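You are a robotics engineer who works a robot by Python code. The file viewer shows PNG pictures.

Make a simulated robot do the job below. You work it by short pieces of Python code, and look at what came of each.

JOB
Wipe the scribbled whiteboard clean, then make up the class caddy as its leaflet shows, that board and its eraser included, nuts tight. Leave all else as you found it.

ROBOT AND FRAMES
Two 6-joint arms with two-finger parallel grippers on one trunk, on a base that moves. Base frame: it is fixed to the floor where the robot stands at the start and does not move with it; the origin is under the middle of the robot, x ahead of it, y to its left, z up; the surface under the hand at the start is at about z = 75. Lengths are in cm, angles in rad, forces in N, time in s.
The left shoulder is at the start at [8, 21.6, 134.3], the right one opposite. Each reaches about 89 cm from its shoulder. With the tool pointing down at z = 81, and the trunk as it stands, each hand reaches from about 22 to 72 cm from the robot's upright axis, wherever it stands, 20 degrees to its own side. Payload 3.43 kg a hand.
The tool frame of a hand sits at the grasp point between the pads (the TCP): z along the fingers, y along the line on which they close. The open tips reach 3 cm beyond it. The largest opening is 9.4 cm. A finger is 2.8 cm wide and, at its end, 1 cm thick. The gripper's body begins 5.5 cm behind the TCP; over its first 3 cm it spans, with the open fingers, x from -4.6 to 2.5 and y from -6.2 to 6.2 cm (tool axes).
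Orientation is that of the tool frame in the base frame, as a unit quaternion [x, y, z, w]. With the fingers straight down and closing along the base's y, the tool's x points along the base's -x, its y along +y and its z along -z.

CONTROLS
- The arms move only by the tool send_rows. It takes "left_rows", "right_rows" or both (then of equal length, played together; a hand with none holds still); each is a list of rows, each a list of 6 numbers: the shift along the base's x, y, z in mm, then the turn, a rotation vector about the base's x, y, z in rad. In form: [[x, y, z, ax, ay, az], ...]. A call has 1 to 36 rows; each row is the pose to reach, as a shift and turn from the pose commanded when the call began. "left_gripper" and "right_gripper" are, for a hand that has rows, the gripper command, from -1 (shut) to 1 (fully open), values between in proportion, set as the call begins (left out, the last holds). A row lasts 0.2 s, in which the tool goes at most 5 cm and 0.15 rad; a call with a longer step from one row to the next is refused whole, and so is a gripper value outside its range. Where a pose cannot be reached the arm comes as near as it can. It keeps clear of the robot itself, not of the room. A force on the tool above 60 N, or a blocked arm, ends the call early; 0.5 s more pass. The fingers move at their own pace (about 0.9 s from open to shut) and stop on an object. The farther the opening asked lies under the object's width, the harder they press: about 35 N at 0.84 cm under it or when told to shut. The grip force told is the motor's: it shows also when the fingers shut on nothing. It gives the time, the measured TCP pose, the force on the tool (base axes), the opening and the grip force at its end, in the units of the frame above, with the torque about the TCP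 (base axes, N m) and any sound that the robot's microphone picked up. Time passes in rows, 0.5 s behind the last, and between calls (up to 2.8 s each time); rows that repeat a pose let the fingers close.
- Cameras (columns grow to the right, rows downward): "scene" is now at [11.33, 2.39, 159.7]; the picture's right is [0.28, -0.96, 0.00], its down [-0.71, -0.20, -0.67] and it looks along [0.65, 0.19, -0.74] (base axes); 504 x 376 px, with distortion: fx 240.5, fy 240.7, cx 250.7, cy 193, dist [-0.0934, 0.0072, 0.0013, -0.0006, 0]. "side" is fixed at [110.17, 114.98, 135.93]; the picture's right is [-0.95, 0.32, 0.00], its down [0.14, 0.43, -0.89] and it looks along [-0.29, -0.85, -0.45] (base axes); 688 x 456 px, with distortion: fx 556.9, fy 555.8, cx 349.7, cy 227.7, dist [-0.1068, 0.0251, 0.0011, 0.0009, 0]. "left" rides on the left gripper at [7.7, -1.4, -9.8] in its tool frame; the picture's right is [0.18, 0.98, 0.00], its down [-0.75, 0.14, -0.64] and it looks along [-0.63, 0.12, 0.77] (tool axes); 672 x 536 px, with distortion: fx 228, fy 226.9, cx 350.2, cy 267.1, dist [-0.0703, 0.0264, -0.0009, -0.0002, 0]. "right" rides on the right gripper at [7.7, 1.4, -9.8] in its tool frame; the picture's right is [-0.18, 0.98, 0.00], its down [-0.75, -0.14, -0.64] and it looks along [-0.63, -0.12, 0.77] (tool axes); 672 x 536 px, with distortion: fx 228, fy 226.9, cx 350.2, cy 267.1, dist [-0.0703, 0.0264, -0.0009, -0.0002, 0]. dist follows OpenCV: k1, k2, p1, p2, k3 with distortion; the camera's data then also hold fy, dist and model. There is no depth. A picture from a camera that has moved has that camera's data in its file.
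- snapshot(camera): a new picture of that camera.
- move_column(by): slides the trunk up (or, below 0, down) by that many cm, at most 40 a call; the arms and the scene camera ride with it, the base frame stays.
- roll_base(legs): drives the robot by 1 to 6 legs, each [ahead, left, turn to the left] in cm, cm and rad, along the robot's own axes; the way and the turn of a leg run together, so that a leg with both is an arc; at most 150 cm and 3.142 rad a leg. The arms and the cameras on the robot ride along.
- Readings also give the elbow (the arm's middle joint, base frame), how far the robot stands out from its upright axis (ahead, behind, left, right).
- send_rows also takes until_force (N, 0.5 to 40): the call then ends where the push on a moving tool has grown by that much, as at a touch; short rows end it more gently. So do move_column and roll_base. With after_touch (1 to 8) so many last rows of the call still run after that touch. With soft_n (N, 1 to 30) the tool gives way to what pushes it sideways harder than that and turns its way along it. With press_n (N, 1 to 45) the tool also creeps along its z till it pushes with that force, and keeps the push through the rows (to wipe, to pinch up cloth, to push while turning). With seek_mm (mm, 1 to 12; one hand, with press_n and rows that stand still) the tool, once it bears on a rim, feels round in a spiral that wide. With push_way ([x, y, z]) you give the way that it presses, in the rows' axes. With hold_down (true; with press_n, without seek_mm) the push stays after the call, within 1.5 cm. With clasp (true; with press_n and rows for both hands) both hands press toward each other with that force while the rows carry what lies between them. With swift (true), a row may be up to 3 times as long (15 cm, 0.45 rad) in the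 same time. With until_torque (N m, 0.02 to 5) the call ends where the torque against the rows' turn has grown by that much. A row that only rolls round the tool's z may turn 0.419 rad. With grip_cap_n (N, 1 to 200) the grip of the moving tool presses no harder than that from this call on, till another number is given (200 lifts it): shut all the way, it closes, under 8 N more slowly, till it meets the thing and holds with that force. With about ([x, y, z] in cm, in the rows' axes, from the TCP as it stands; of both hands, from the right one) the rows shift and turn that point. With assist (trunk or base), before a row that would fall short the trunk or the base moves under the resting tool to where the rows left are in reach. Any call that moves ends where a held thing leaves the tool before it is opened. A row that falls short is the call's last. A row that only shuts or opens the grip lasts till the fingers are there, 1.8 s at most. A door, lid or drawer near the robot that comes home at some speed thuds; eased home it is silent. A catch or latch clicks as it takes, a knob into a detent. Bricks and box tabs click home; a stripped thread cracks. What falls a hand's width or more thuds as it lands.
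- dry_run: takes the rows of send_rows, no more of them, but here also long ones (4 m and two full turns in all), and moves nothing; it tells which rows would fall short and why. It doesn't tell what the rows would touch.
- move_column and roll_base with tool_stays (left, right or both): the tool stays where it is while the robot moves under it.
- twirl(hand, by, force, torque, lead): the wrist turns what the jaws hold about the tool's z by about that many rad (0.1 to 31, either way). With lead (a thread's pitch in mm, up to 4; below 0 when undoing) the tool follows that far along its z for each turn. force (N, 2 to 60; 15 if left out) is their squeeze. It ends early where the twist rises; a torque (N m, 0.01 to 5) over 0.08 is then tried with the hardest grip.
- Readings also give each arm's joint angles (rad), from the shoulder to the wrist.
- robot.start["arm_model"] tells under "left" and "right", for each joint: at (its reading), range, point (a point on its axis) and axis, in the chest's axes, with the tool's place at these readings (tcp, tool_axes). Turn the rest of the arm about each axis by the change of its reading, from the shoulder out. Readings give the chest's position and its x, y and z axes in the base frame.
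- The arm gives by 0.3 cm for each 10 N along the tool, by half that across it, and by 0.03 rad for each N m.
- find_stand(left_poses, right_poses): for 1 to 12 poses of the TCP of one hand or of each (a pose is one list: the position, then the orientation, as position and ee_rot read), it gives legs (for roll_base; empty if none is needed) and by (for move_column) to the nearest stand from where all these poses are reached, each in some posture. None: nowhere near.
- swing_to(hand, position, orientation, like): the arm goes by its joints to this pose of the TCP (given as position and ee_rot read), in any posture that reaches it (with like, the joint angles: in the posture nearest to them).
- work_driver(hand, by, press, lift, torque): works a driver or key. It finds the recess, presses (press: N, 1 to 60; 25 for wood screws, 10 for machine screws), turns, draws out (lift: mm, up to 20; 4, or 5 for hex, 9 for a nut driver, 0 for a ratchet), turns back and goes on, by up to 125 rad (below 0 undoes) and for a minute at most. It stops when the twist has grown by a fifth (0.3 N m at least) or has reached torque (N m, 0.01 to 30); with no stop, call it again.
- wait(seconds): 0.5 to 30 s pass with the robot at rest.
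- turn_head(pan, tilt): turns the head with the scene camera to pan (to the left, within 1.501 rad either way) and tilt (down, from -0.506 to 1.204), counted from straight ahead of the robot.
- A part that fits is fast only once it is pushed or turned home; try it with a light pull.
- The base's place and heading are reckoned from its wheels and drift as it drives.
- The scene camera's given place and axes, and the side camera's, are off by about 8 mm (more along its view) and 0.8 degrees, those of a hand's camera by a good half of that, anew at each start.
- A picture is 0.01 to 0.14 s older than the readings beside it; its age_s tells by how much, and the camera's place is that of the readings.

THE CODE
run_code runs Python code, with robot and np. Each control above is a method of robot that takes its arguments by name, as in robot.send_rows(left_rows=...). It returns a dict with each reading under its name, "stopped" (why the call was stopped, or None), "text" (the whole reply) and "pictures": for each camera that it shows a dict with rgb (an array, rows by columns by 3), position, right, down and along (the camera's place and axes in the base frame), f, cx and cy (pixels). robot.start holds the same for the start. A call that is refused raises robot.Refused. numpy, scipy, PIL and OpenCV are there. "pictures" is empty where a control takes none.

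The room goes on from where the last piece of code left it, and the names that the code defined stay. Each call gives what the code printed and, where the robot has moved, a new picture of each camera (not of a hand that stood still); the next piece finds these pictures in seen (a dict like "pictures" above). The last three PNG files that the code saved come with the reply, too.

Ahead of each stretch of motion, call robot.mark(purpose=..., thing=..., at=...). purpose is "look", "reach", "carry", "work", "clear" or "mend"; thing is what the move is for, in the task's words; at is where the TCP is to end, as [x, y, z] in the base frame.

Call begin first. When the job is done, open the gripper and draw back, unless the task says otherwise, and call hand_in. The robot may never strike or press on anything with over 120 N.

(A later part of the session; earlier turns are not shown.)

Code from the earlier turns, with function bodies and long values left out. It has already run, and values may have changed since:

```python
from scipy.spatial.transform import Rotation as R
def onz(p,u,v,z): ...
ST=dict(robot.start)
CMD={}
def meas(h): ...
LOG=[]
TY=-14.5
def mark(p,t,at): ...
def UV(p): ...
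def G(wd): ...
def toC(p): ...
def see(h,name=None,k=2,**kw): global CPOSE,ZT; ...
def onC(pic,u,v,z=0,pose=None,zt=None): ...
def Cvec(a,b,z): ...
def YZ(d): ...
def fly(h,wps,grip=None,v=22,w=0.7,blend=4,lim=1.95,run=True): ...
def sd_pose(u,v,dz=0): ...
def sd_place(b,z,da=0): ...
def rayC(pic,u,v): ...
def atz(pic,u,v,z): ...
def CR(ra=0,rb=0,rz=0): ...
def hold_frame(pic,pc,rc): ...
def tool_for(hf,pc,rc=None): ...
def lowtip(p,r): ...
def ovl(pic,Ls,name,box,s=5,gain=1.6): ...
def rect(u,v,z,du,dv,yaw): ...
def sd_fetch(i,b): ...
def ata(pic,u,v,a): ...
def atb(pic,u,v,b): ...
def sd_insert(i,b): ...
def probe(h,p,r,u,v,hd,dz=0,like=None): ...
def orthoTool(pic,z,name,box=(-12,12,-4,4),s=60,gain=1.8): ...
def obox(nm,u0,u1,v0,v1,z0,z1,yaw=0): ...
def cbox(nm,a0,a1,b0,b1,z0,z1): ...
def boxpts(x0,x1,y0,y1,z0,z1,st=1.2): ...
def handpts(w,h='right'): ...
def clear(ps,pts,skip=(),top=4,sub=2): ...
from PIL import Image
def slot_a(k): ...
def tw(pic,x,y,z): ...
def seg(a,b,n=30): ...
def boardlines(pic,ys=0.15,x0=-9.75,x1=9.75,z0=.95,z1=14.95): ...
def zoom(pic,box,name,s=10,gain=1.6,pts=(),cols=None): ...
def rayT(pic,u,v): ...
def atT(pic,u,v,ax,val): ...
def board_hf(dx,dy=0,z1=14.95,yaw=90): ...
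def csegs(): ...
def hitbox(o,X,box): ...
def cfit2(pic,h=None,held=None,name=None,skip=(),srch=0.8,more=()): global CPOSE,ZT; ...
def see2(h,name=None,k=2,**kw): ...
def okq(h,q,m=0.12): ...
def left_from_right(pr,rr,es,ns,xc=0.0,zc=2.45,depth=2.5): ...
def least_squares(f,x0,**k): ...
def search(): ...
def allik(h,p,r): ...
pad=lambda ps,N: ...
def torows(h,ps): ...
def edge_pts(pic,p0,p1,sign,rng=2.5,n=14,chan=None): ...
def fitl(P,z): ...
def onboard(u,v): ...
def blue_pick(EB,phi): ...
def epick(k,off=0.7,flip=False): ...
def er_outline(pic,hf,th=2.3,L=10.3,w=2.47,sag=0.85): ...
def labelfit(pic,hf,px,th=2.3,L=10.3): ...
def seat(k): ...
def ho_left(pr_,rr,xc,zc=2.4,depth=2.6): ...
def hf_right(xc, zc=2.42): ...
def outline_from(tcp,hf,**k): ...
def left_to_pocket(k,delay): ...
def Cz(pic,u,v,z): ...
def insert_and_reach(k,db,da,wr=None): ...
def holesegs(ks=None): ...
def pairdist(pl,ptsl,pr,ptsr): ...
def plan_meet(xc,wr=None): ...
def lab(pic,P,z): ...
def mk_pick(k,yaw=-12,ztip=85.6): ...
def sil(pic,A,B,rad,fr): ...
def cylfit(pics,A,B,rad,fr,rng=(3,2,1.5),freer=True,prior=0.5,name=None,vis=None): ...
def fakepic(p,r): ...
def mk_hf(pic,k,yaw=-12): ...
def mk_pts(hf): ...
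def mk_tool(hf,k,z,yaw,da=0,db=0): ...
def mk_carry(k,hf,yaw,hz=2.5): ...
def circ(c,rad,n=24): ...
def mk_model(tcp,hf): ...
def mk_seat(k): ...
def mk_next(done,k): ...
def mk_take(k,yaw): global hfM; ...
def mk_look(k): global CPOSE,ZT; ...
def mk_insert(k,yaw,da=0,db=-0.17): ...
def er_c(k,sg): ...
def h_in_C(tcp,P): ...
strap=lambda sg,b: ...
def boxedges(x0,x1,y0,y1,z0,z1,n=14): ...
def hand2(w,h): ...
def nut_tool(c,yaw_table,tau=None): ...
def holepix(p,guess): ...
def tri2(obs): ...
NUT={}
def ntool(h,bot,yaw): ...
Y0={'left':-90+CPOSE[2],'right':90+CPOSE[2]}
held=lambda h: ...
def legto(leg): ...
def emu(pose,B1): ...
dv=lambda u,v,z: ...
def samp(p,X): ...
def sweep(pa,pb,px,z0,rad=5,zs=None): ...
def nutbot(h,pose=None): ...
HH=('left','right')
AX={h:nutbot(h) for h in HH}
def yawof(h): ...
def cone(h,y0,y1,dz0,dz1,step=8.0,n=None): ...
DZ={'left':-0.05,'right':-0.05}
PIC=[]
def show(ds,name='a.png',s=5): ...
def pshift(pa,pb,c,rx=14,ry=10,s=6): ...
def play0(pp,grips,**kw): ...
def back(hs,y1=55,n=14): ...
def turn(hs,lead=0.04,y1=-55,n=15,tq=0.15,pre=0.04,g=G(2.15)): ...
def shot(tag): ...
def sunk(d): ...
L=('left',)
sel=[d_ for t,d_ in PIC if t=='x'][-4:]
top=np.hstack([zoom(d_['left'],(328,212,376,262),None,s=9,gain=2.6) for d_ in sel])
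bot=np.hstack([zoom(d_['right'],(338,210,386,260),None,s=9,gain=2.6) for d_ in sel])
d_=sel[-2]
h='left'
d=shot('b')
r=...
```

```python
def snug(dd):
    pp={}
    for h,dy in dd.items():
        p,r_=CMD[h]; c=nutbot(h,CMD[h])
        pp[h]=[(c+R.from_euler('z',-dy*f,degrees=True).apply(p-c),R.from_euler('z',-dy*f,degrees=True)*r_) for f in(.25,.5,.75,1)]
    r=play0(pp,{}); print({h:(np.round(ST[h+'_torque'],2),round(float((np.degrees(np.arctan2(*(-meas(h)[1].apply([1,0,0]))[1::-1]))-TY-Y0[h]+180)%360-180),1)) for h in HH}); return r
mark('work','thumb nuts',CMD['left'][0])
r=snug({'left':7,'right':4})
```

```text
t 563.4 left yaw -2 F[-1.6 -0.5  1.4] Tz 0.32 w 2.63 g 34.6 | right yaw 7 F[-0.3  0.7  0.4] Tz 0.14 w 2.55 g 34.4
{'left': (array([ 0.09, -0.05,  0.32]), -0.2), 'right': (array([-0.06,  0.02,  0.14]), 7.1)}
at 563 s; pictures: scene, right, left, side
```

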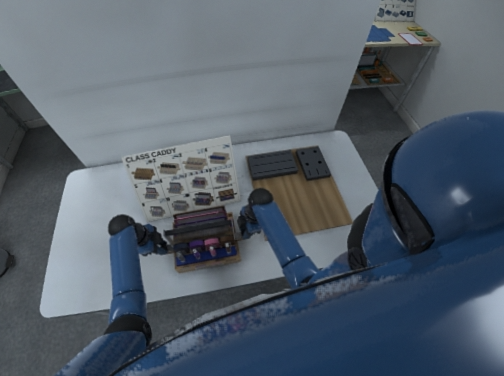

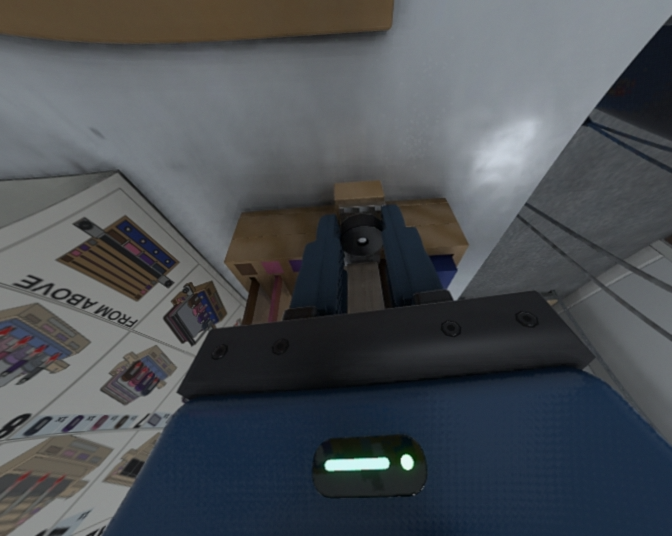

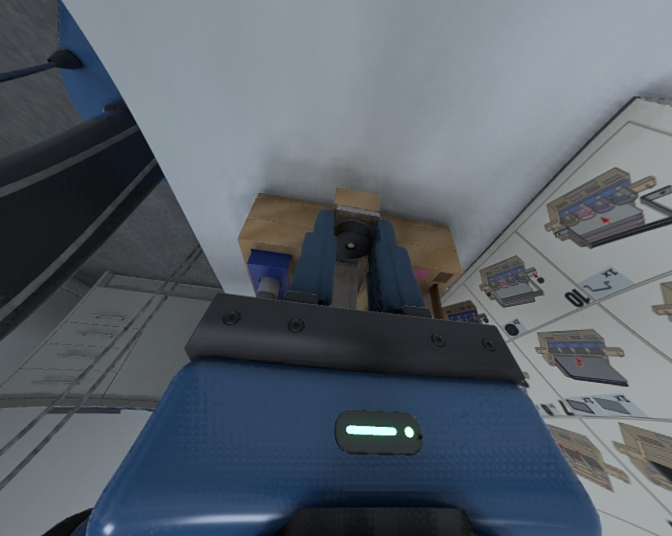

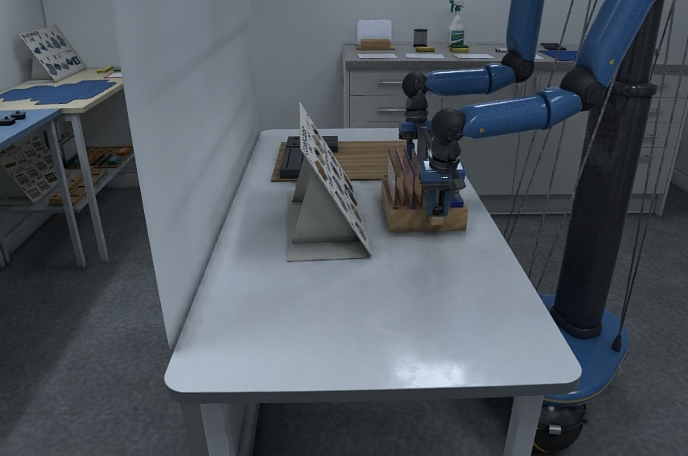

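```python
r=snug({'left':5,'right':16})
r=snug({'right':16})
```

```text
t 564.7 left yaw -7 F[-0.5 -0.5  0. ] Tz 0.25 w 2.63 g 34.9 | right yaw -9 F[-1.   2.8  0.2] Tz 0.21 w 2.58 g 34.0
{'left': (array([0.02, 0.01, 0.25]), -5.5), 'right': (array([-0.19, -0.26,  0.21]), -8.8)}
t 565.7 left yaw -7 F[-0.5 -1.7  0.5] Tz 0.15 w 2.63 g 34.9 | right yaw -25 F[-2.6  3.4  0.1] Tz 0.06 w 2.58 g 34.5
{'left': (array([ 0.03, -0.01,  0.15]), -5.7), 'right': (array([-0.03,  0.02,  0.06]), -25.0)}
at 566 s; pictures: scene, right, left, side
```

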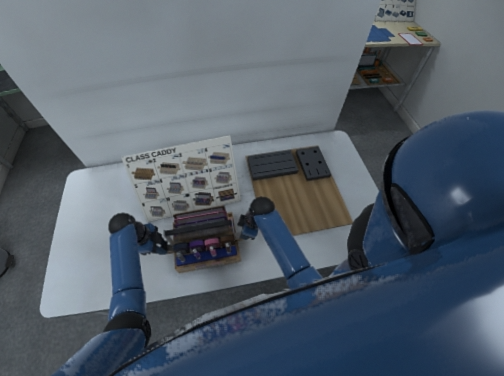

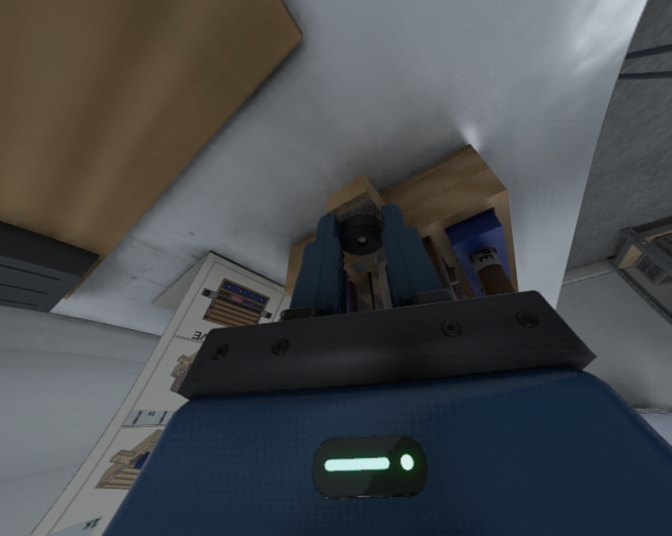

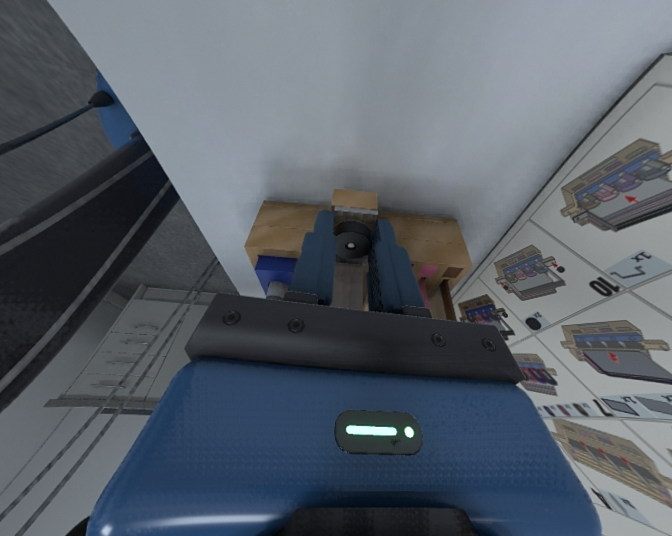

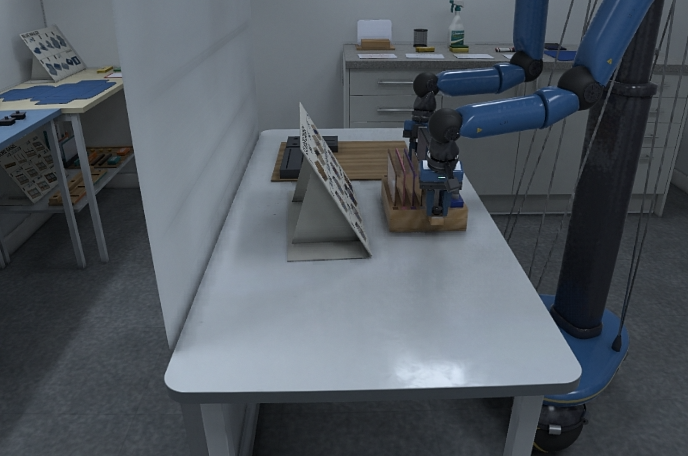

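```python
d_=shot('x'); prev=PIC[-2][1]; pp2=PIC[-4][1]
top=np.hstack([zoom(x['left'],(328,212,376,262),None,s=11,gain=2.6) for x in(pp2,prev,d_)])
bot=np.hstack([zoom(x['right'],(338,210,386,260),None,s=11,gain=2.6) for x in(pp2,prev,d_)])
Image.fromarray(np.vstack([top,bot])).save('a.png')
print([l for l in LOG if 'robot x' in l][-1])
```

```text
time: 565.7
left_position: [52.86, 8.62, 84.8]
left_ee_rot: [0.821, 0.557, -0.102, 0.071]
left_wrist_force: [-0.9, -1.5, 0.5]
left_torque: [0.03, -0.01, 0.15]
left_gripper_width: 2.63
left_grip_force: 34.9
left_joint angles: [-0.131, 0.283, 0.0, 1.183, 0.237, -1.534, -1.864]
left_elbow: [23.73, 16.51, 111.89]
right_position: [43.57, -22.23, 84.86]
right_ee_rot: [-0.412, 0.903, 0.054, 0.113]
right_wrist_force: [-1.7, 4.0, 0.1]
right_torque: [-0.03, 0.02, 0.06]
right_gripper_width: 2.58
right_grip_force: 34.5
right_joint angles: [0.065, -0.173, 0.0, 1.721, 0.201, -1.396, -0.911]
right_elbow: [8.51, -25.09, 109.26]
right joints allow a turn about the tool's z of: [3.84, -2.094]
trunk travel left (down, up): [-78.6, 5.4]
robot x, y, heading: [2.75, -3.8, 0.026]
stands out: [57.0, 36.8, 32.6, 37.0]
chest position: [2.65, -3.87, 145.58]
chest axes: [[0.9996, 0.0282, -0.0001], [-0.0282, 0.9996, -0.0005], [0.0001, 0.0005, 1.0]]
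head pan, tilt: [-0.497, 1.0]
at 566 s; pictures: a.png
```

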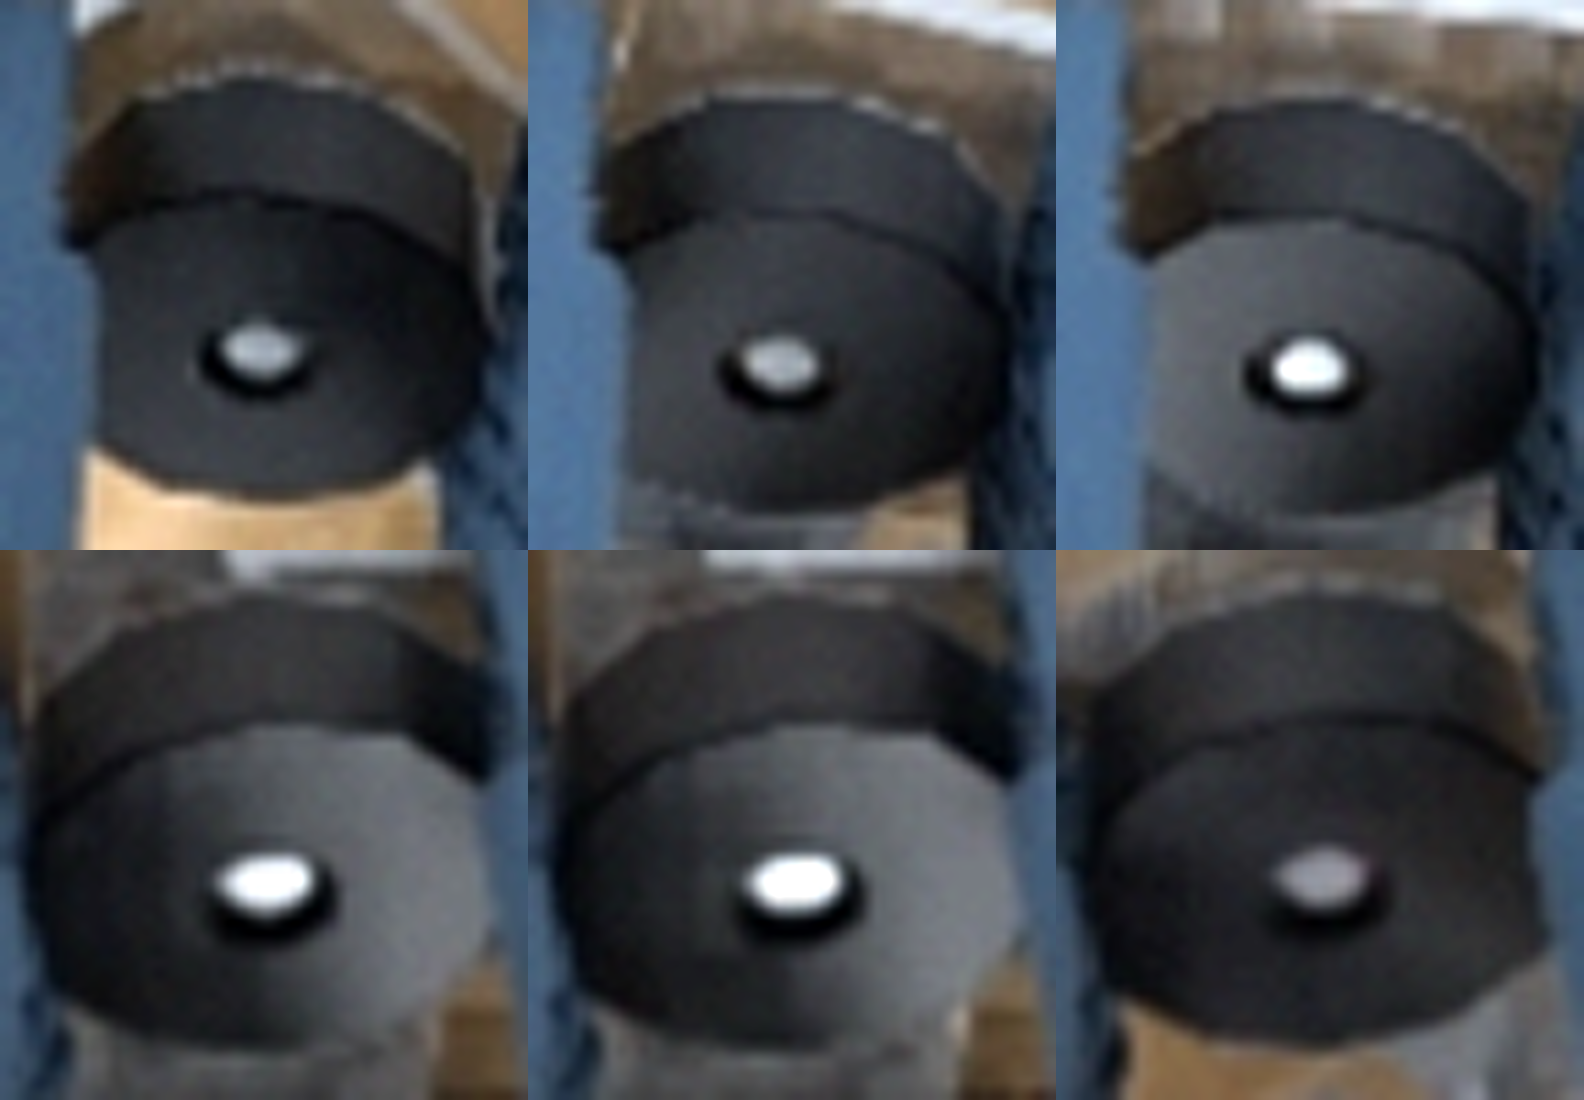

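```python
r=snug({'left':15,'right':15}); e1=shot('x')
def nutrow(ds,s=11):
    top=np.hstack([zoom(x['left'],(328,212,376,262),None,s=s,gain=2.6) for x in ds])
    bot=np.hstack([zoom(x['right'],(338,210,386,260),None,s=s,gain=2.6) for x in ds])
    Image.fromarray(np.vstack([top,bot])).save('a.png')
nutrow([d_,e1],s=13)
```

```text
t 566.9 left yaw -22 F[ 2.2  0.8 -0.6] Tz 0.42 w 2.7 g 34.9 | right yaw -40 F[-3.9  2.9  1.5] Tz 0.04 w 2.58 g 34.0
{'left': (array([-0.2 , -0.28,  0.42]), -20.2), 'right': (array([-0.03,  0.03,  0.04]), -40.2)}
at 567 s; pictures: scene, right, left, side, a.png
```

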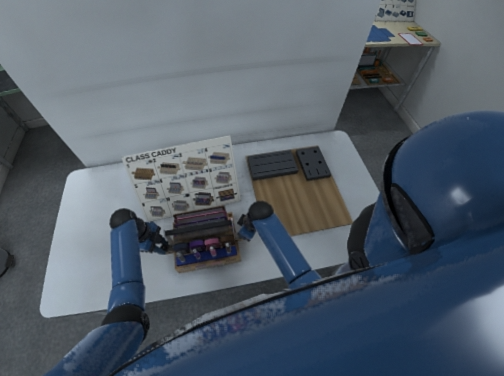

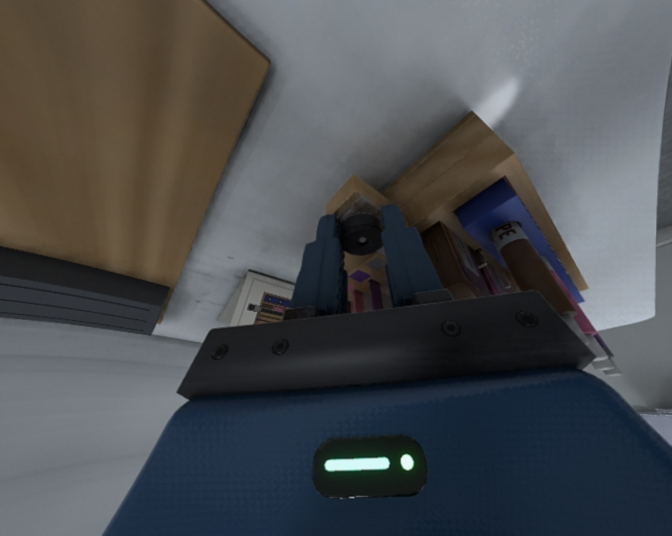

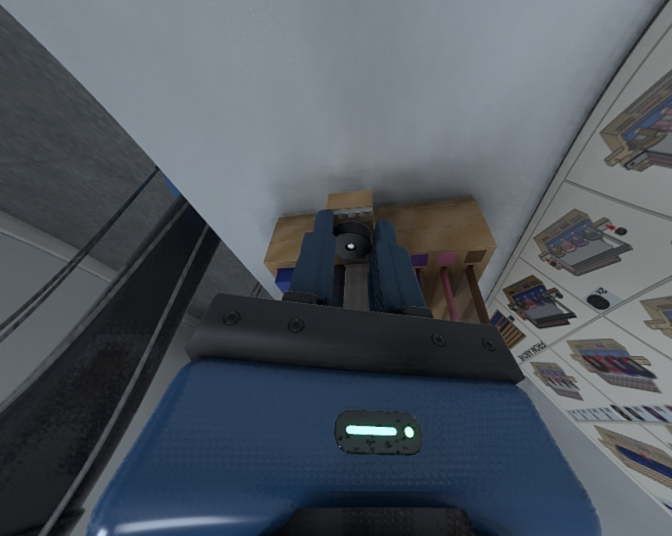

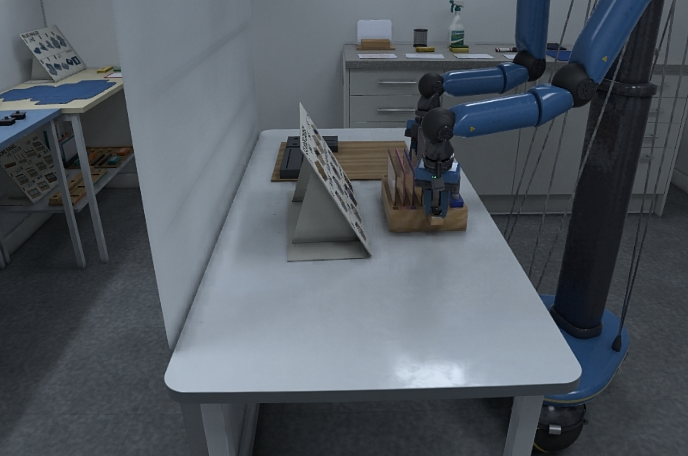

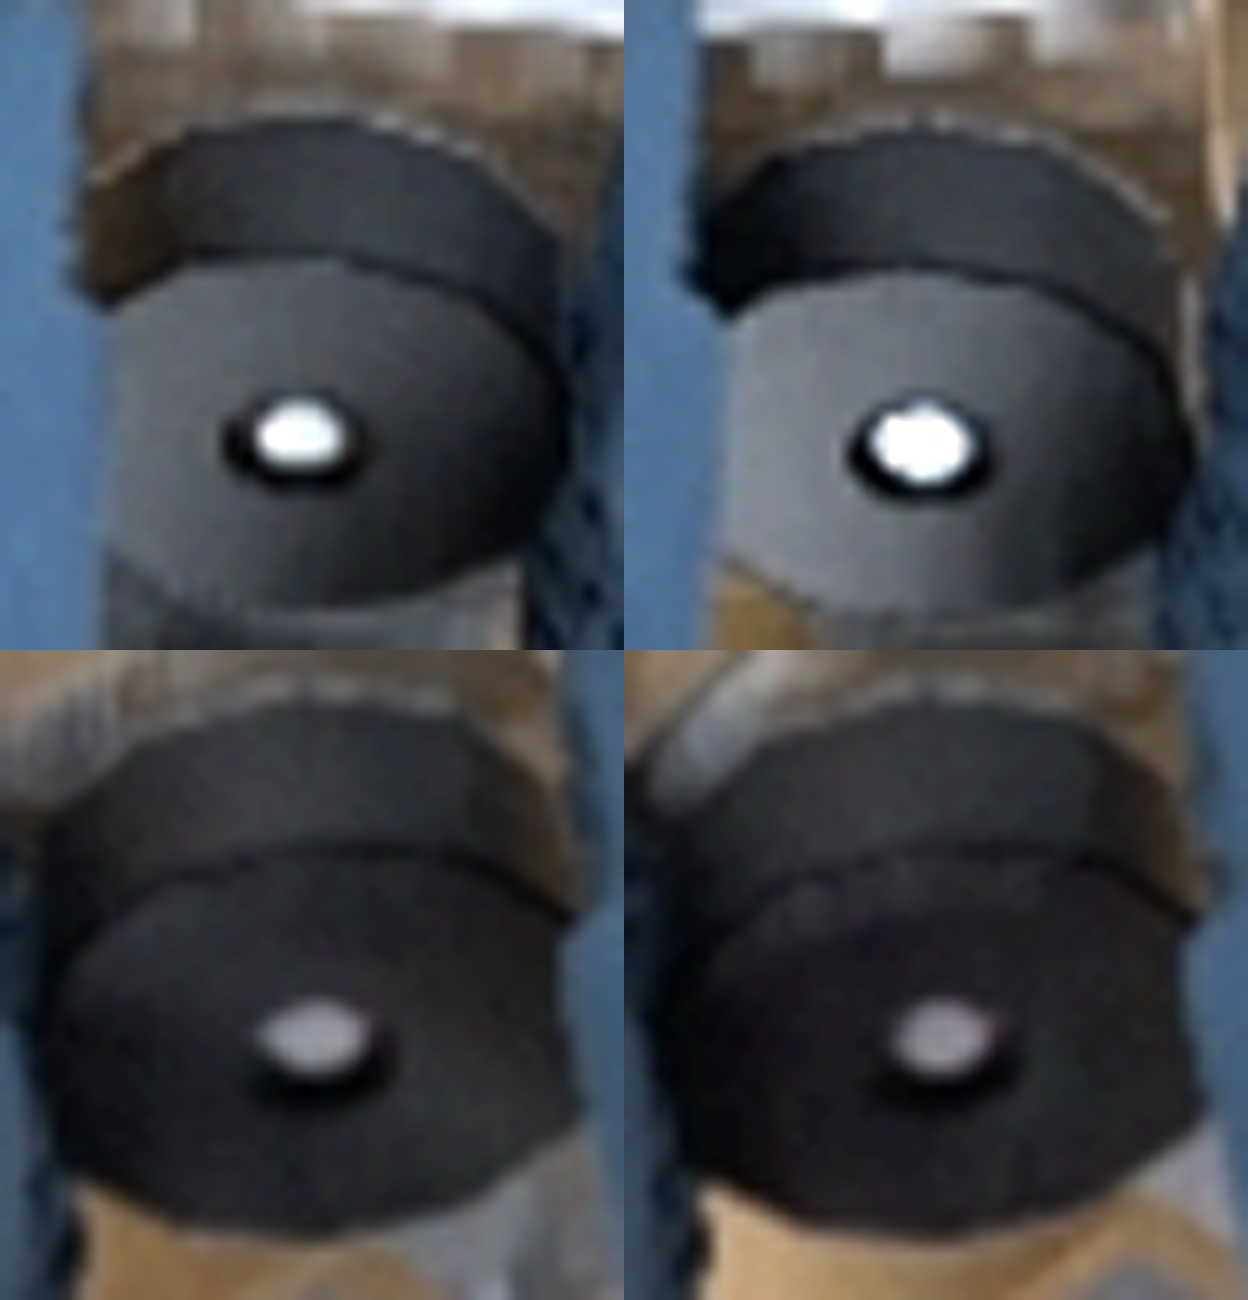

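```python
for h,up in(('left',0.45),('right',0.35)):
    nb=nutbot(h); AX[h][:2]=0.5*(AX[h][:2]+nb[:2]); DZ[h]=nutbot(h,CMD[h])[2]-AX[h][2]
    print(h,UV(AX[h]).round(2),DZ[h])
def back2(y1,up,n):
    pp={}
    for h in y1:
        ps_=cone(h,yawof(h),y1[h],DZ[h],DZ[h],n=n); f=np.clip(np.arange(1,n+1)/3,0,1)
        pp[h]=[CMD[h]]+[(p+[0,0,up[h]*k],r_) for (p,r_),k in zip(ps_,f)]; DZ[h]+=up[h]
    return play0(pp,{h:G(3.55) for h in y1})
r=back2({'left':40,'right':55},{'left':0.45,'right':0.35},13); e2=shot('b')
show([e2],s=6)
```

```text
left [48.95 21.1  81.8 ] -0.37359290423432867
right [ 48.   -10.21  81.85] -0.45692769046605974
t 571.0 left yaw 40 F[-0.2  0.   0.5] Tz 0.00 w 3.55 g 0.1 | right yaw 55 F[ 0.4 -0.4  0.2] Tz 0.03 w 3.58 g 0.1
at 571 s; pictures: scene, right, left, side, a.png
```

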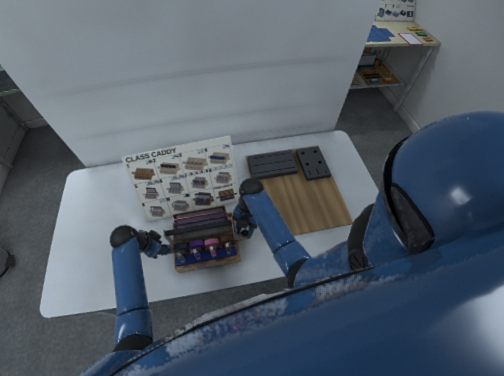

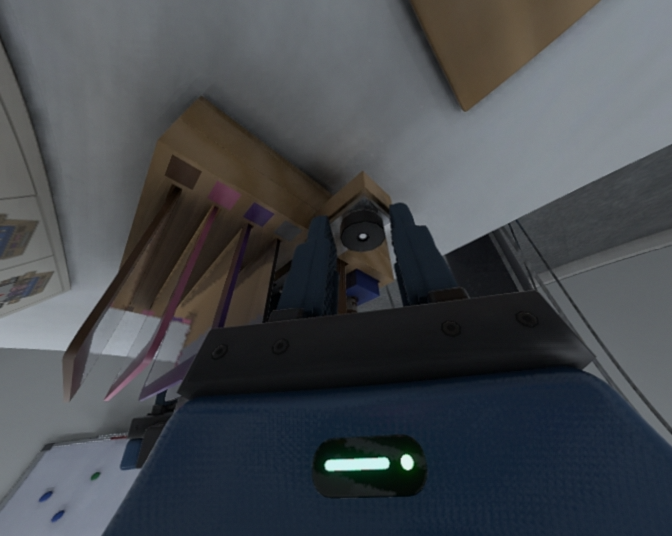

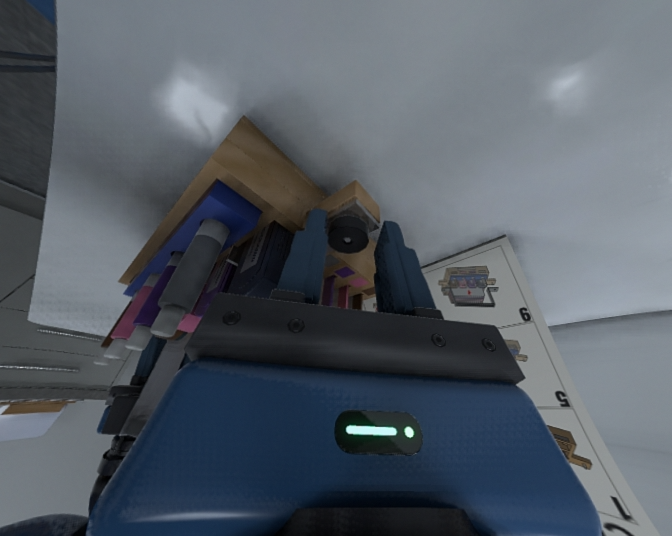

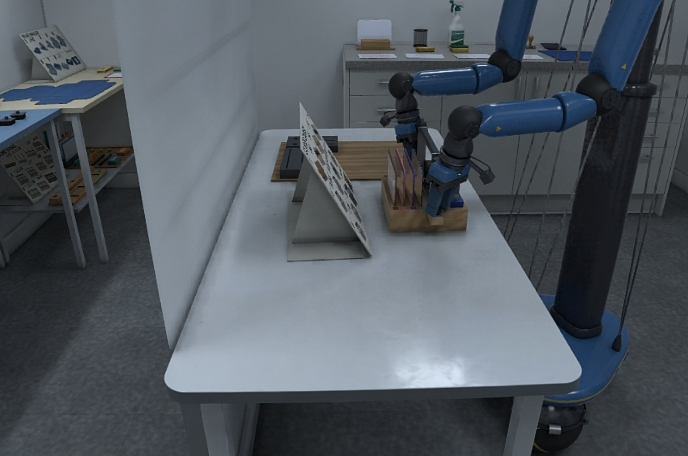

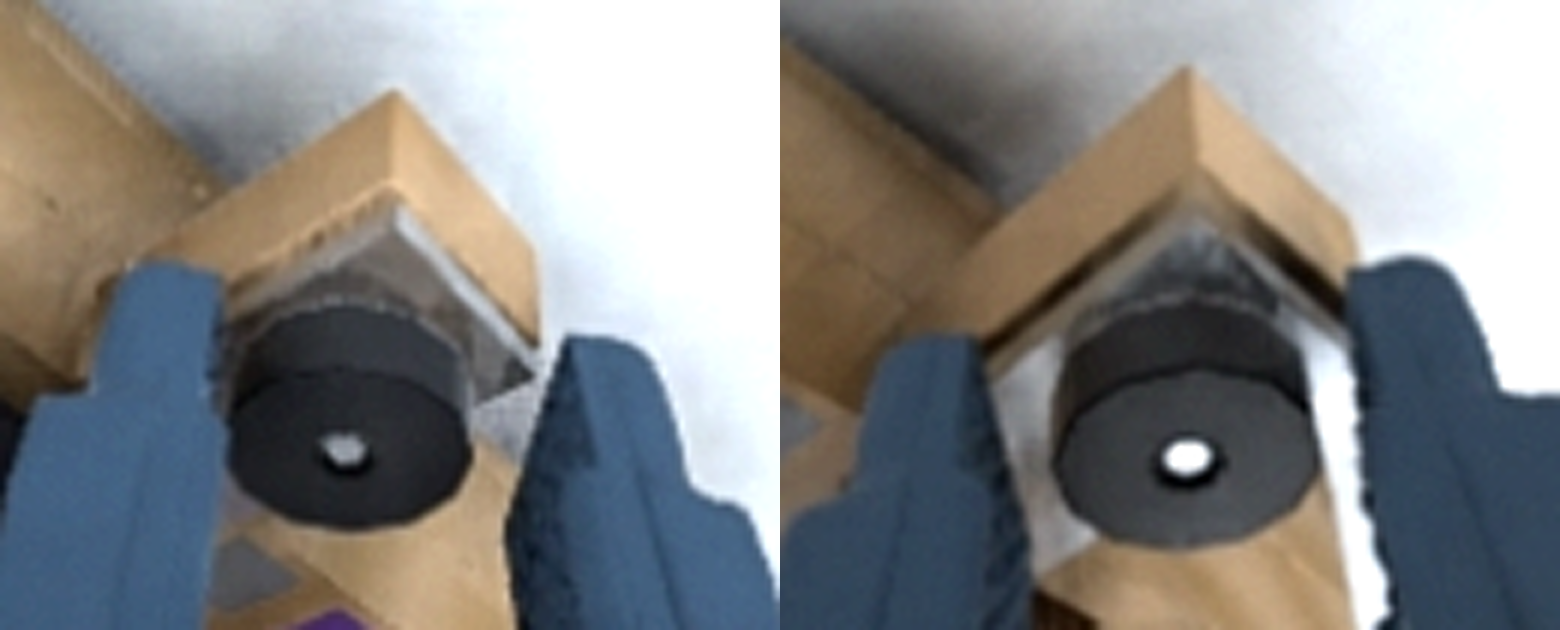

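```python
for h,px in(('left',(347.2,240.6)),('right',(362.5,237.0))):
    p=e2[h]; X=onz(p,*px,82.9); print(h,UV(X).round(2),UV(AX[h]).round(2),'tool',p['tcp'][1].inv().apply(X-p['tcp'][0]).round(2),UV(nutbot(h,p['tcp'])).round(2),UV(nutbot(h,CMD[h])).round(2))
    y=p['tcp'][1].inv().apply(X-p['tcp'][0])[1]-NUT[h]['top'][1]; AX[h]=AX[h]+CMD[h][1].apply([0,y,0])
def stroke(y1,n,lead,wait=3,**kw):
    pp={h:[ntool(h,AX[h]+[0,0,DZ[h]],Y0[h]+yawof(h))]*wait+cone(h,yawof(h),y1[h],DZ[h],DZ[h]-lead[h],n=n) for h in y1}
    for h in y1: DZ[h]-=lead[h]
    r=play0(pp,{h:-1 for h in y1},**kw); print({h:np.round(ST[h+'_torque'],2) for h in HH}); return r
r=stroke({'left':25,'right':10},9,{'left':0,'right':0.01},until_torque=0.9); e3=shot('x')
nutrow([e2,e3],s=13)
```

```text
left [49.14 20.59 82.9 ] [48.95 21.1  81.8 ] tool [-0.4  -0.22  2.65] [48.97 21.11 81.87] [48.95 21.1  81.88]
right [ 47.77 -10.07  82.9 ] [ 48.   -10.21  81.85] tool [-0.19  0.04  2.37] [ 48.   -10.19  81.74] [ 48.   -10.21  81.74]
t 573.7 left yaw 25 F[-0.9 -0.9  1.1] Tz 0.57 w 2.56 g 35.0 | right yaw 10 F[-0.2  0.5  0.3] Tz 0.03 w 2.65 g 35.4
{'left': array([0.01, 0.1 , 0.57]), 'right': array([0.03, 0.  , 0.03])}
at 574 s; pictures: scene, right, left, side, a.png
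```

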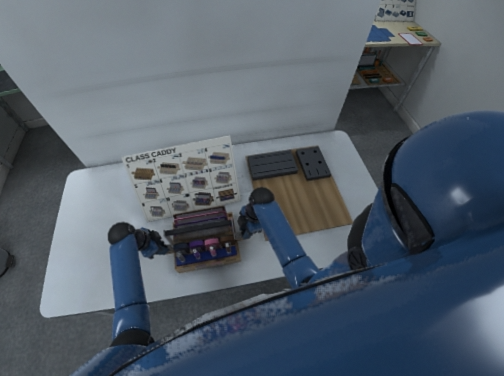

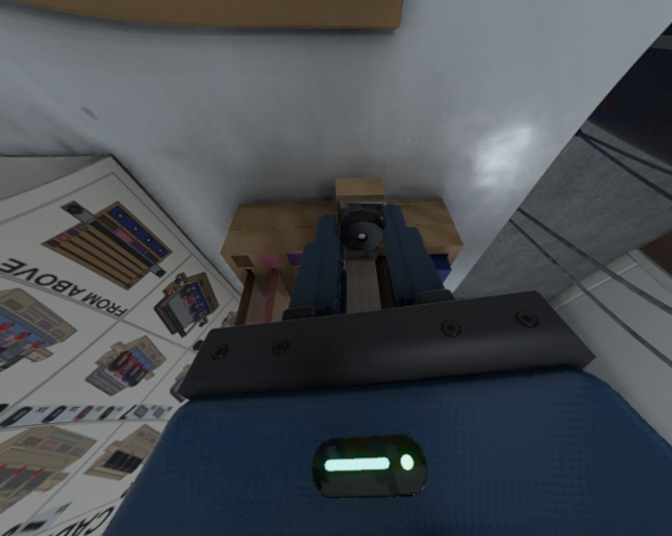

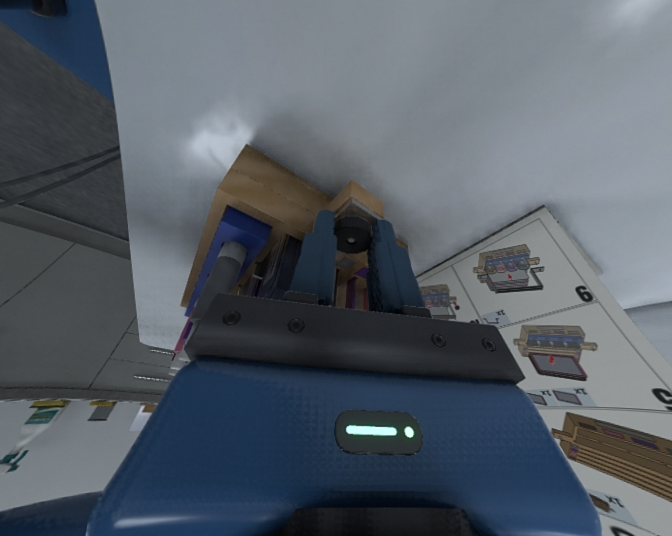

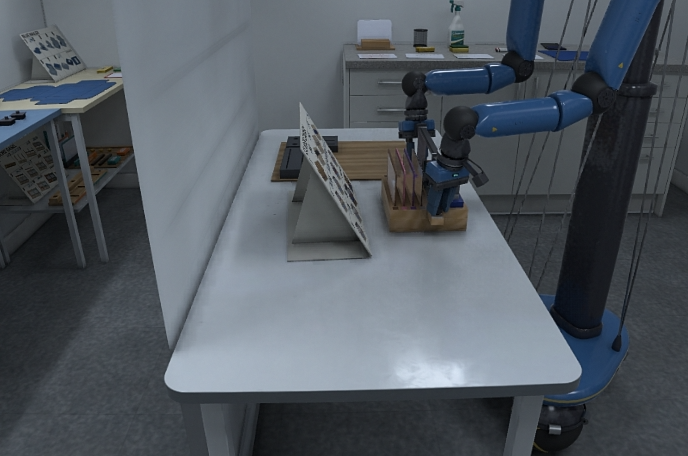

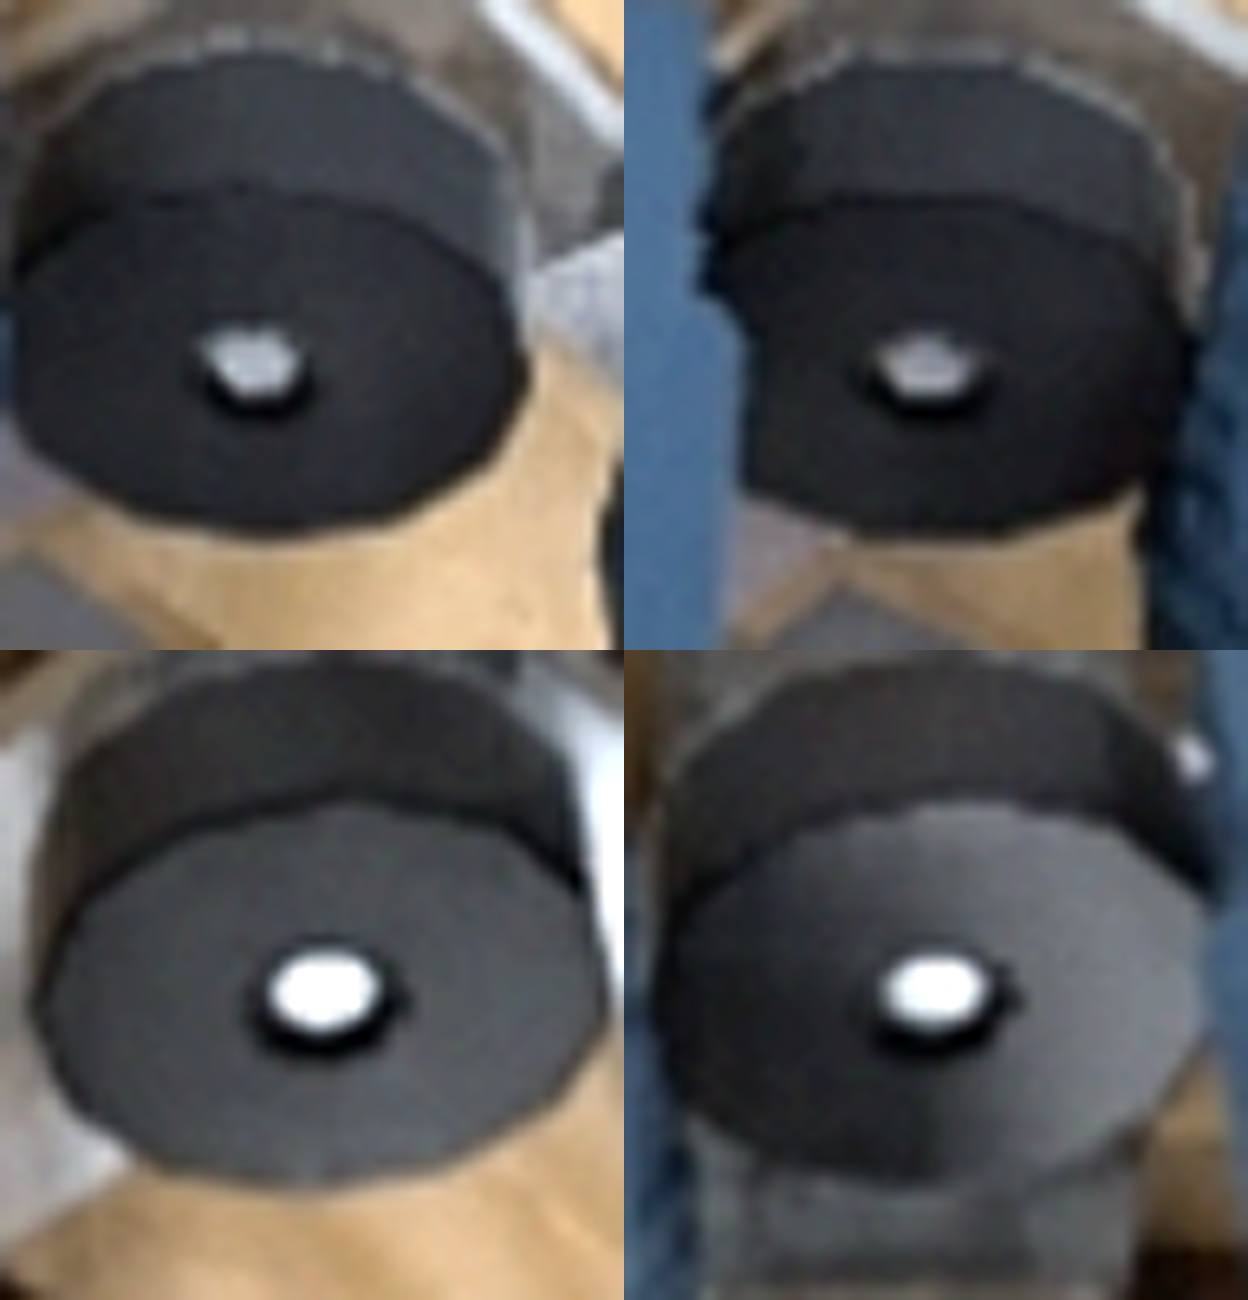

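```python
mark('work','right thumb nut',CMD['right'][0]); Rr=('right',)
r=stroke({'right':-55},12,{'right':0.02},wait=0,until_torque=0.45)
for i in range(3):
    if r['stopped'] or ST['right_torque'][2]>0.4: break
    r=back(Rr)
    r=stroke({'right':-55},18,{'right':0.03},wait=1,until_torque=0.45)
e4=shot('x'); show([e4],s=6)
```

```text
t 576.3 left yaw 25 F[1.4 1.2 0.7] Tz 0.18 w 2.57 g 35.5 | right yaw -55 F[-3.5 -0.3  0.4] Tz 0.03 w 2.65 g 35.2
{'left': array([-0.02,  0.37,  0.18]), 'right': array([-0.03,  0.  ,  0.03])}
t 580.0 left yaw 25 F[ 0.4 -0.9 -0.3] Tz 0.14 w 2.57 g 35.1 | right yaw 55 F[ 1.  -0.4  0.3] Tz -0.03 w 3.55 g 0.1
t 583.7 left yaw 25 F[0.2 0.1 0.4] Tz -0.02 w 2.57 g 35.5 | right yaw -5 F[-0.   0.1  0. ] Tz -0.14 w 2.63 g 35.0
  | stopped in row 12 (right hand): the torque grew by the amount asked; the commanded pose is now the measured one
{'left': array([ 0.01,  0.35, -0.02]), 'right': array([ 0.11,  0.22, -0.14])}
at 584 s; pictures: scene, right, side, a.png
```

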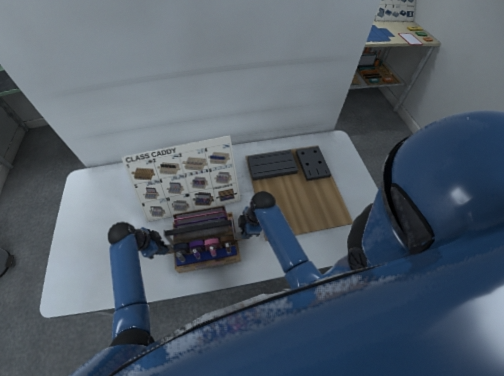

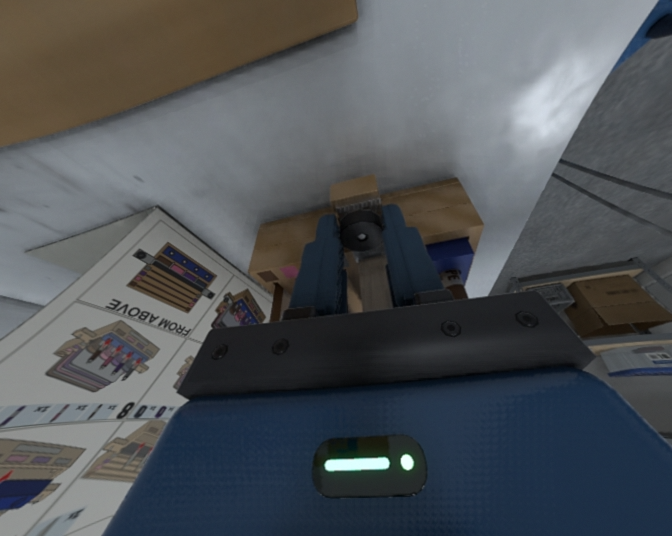

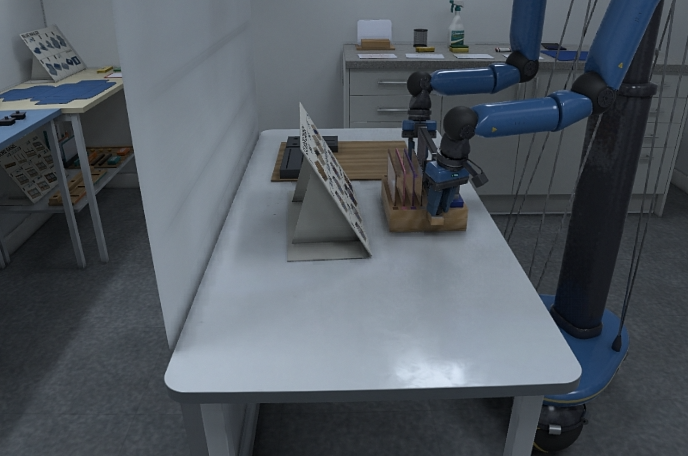

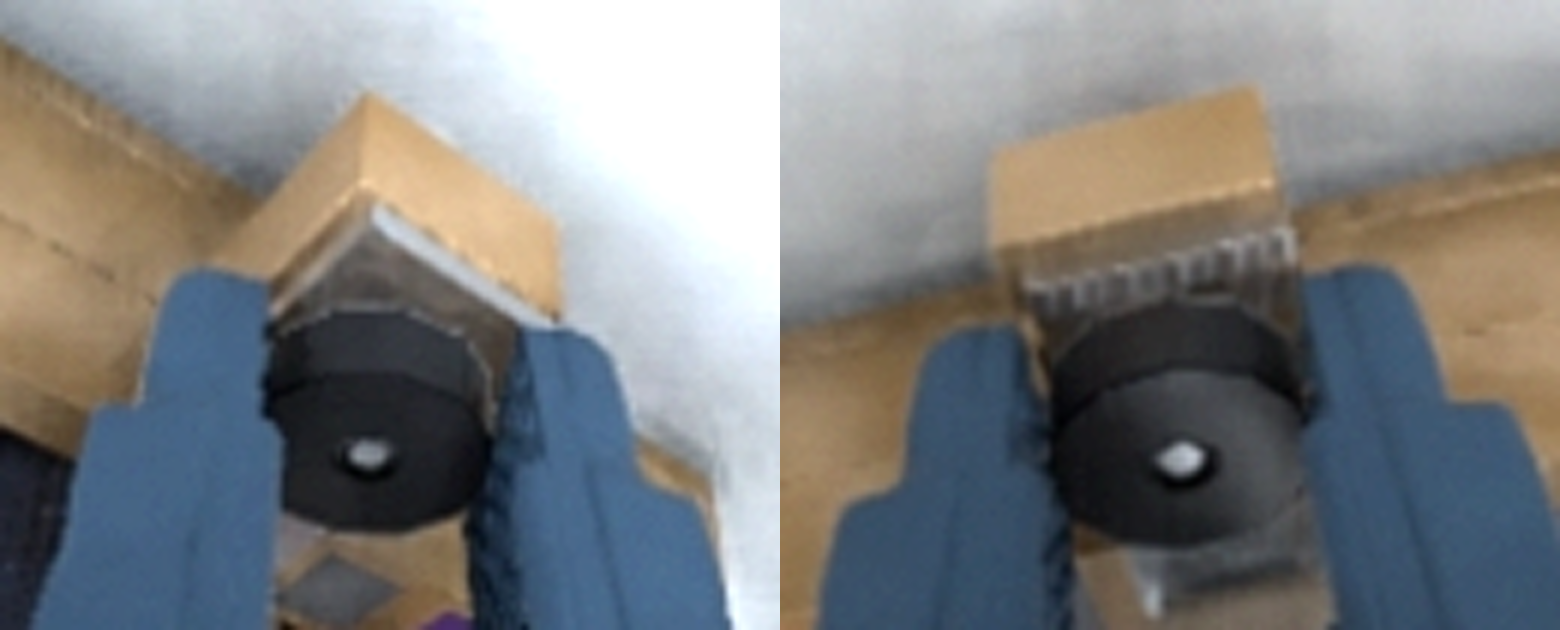

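```python
mark('work','thumb nuts',CMD['right'][0])
def snug(dd,n=6):
    pp={}
    for h,dy in dd.items():
        p,r_=CMD[h]; c=nutbot(h,CMD[h])
        pp[h]=[(c+R.from_euler('z',-dy*f,degrees=True).apply(p-c),R.from_euler('z',-dy*f,degrees=True)*r_) for f in np.arange(1,n+1)/n]
    r=play0(pp,{}); print({h:np.round(ST[h+'_torque'],2) for h in HH}); return r
r=snug({'left':15,'right':18}); e5=shot('x'); nutrow([e4,e5],s=13)
```

```text
t 585.3 left yaw 10 F[-0.4 -1.4 -0.6] Tz 0.37 w 2.7 g 35.4 | right yaw -23 F[ 0.7 -0.6  0. ] Tz 0.37 w 2.66 g 34.7
{'left': array([-0.01, -0.19,  0.37]), 'right': array([0.04, 0.04, 0.37])}
at 585 s; pictures: scene, right, left, side, a.png
```

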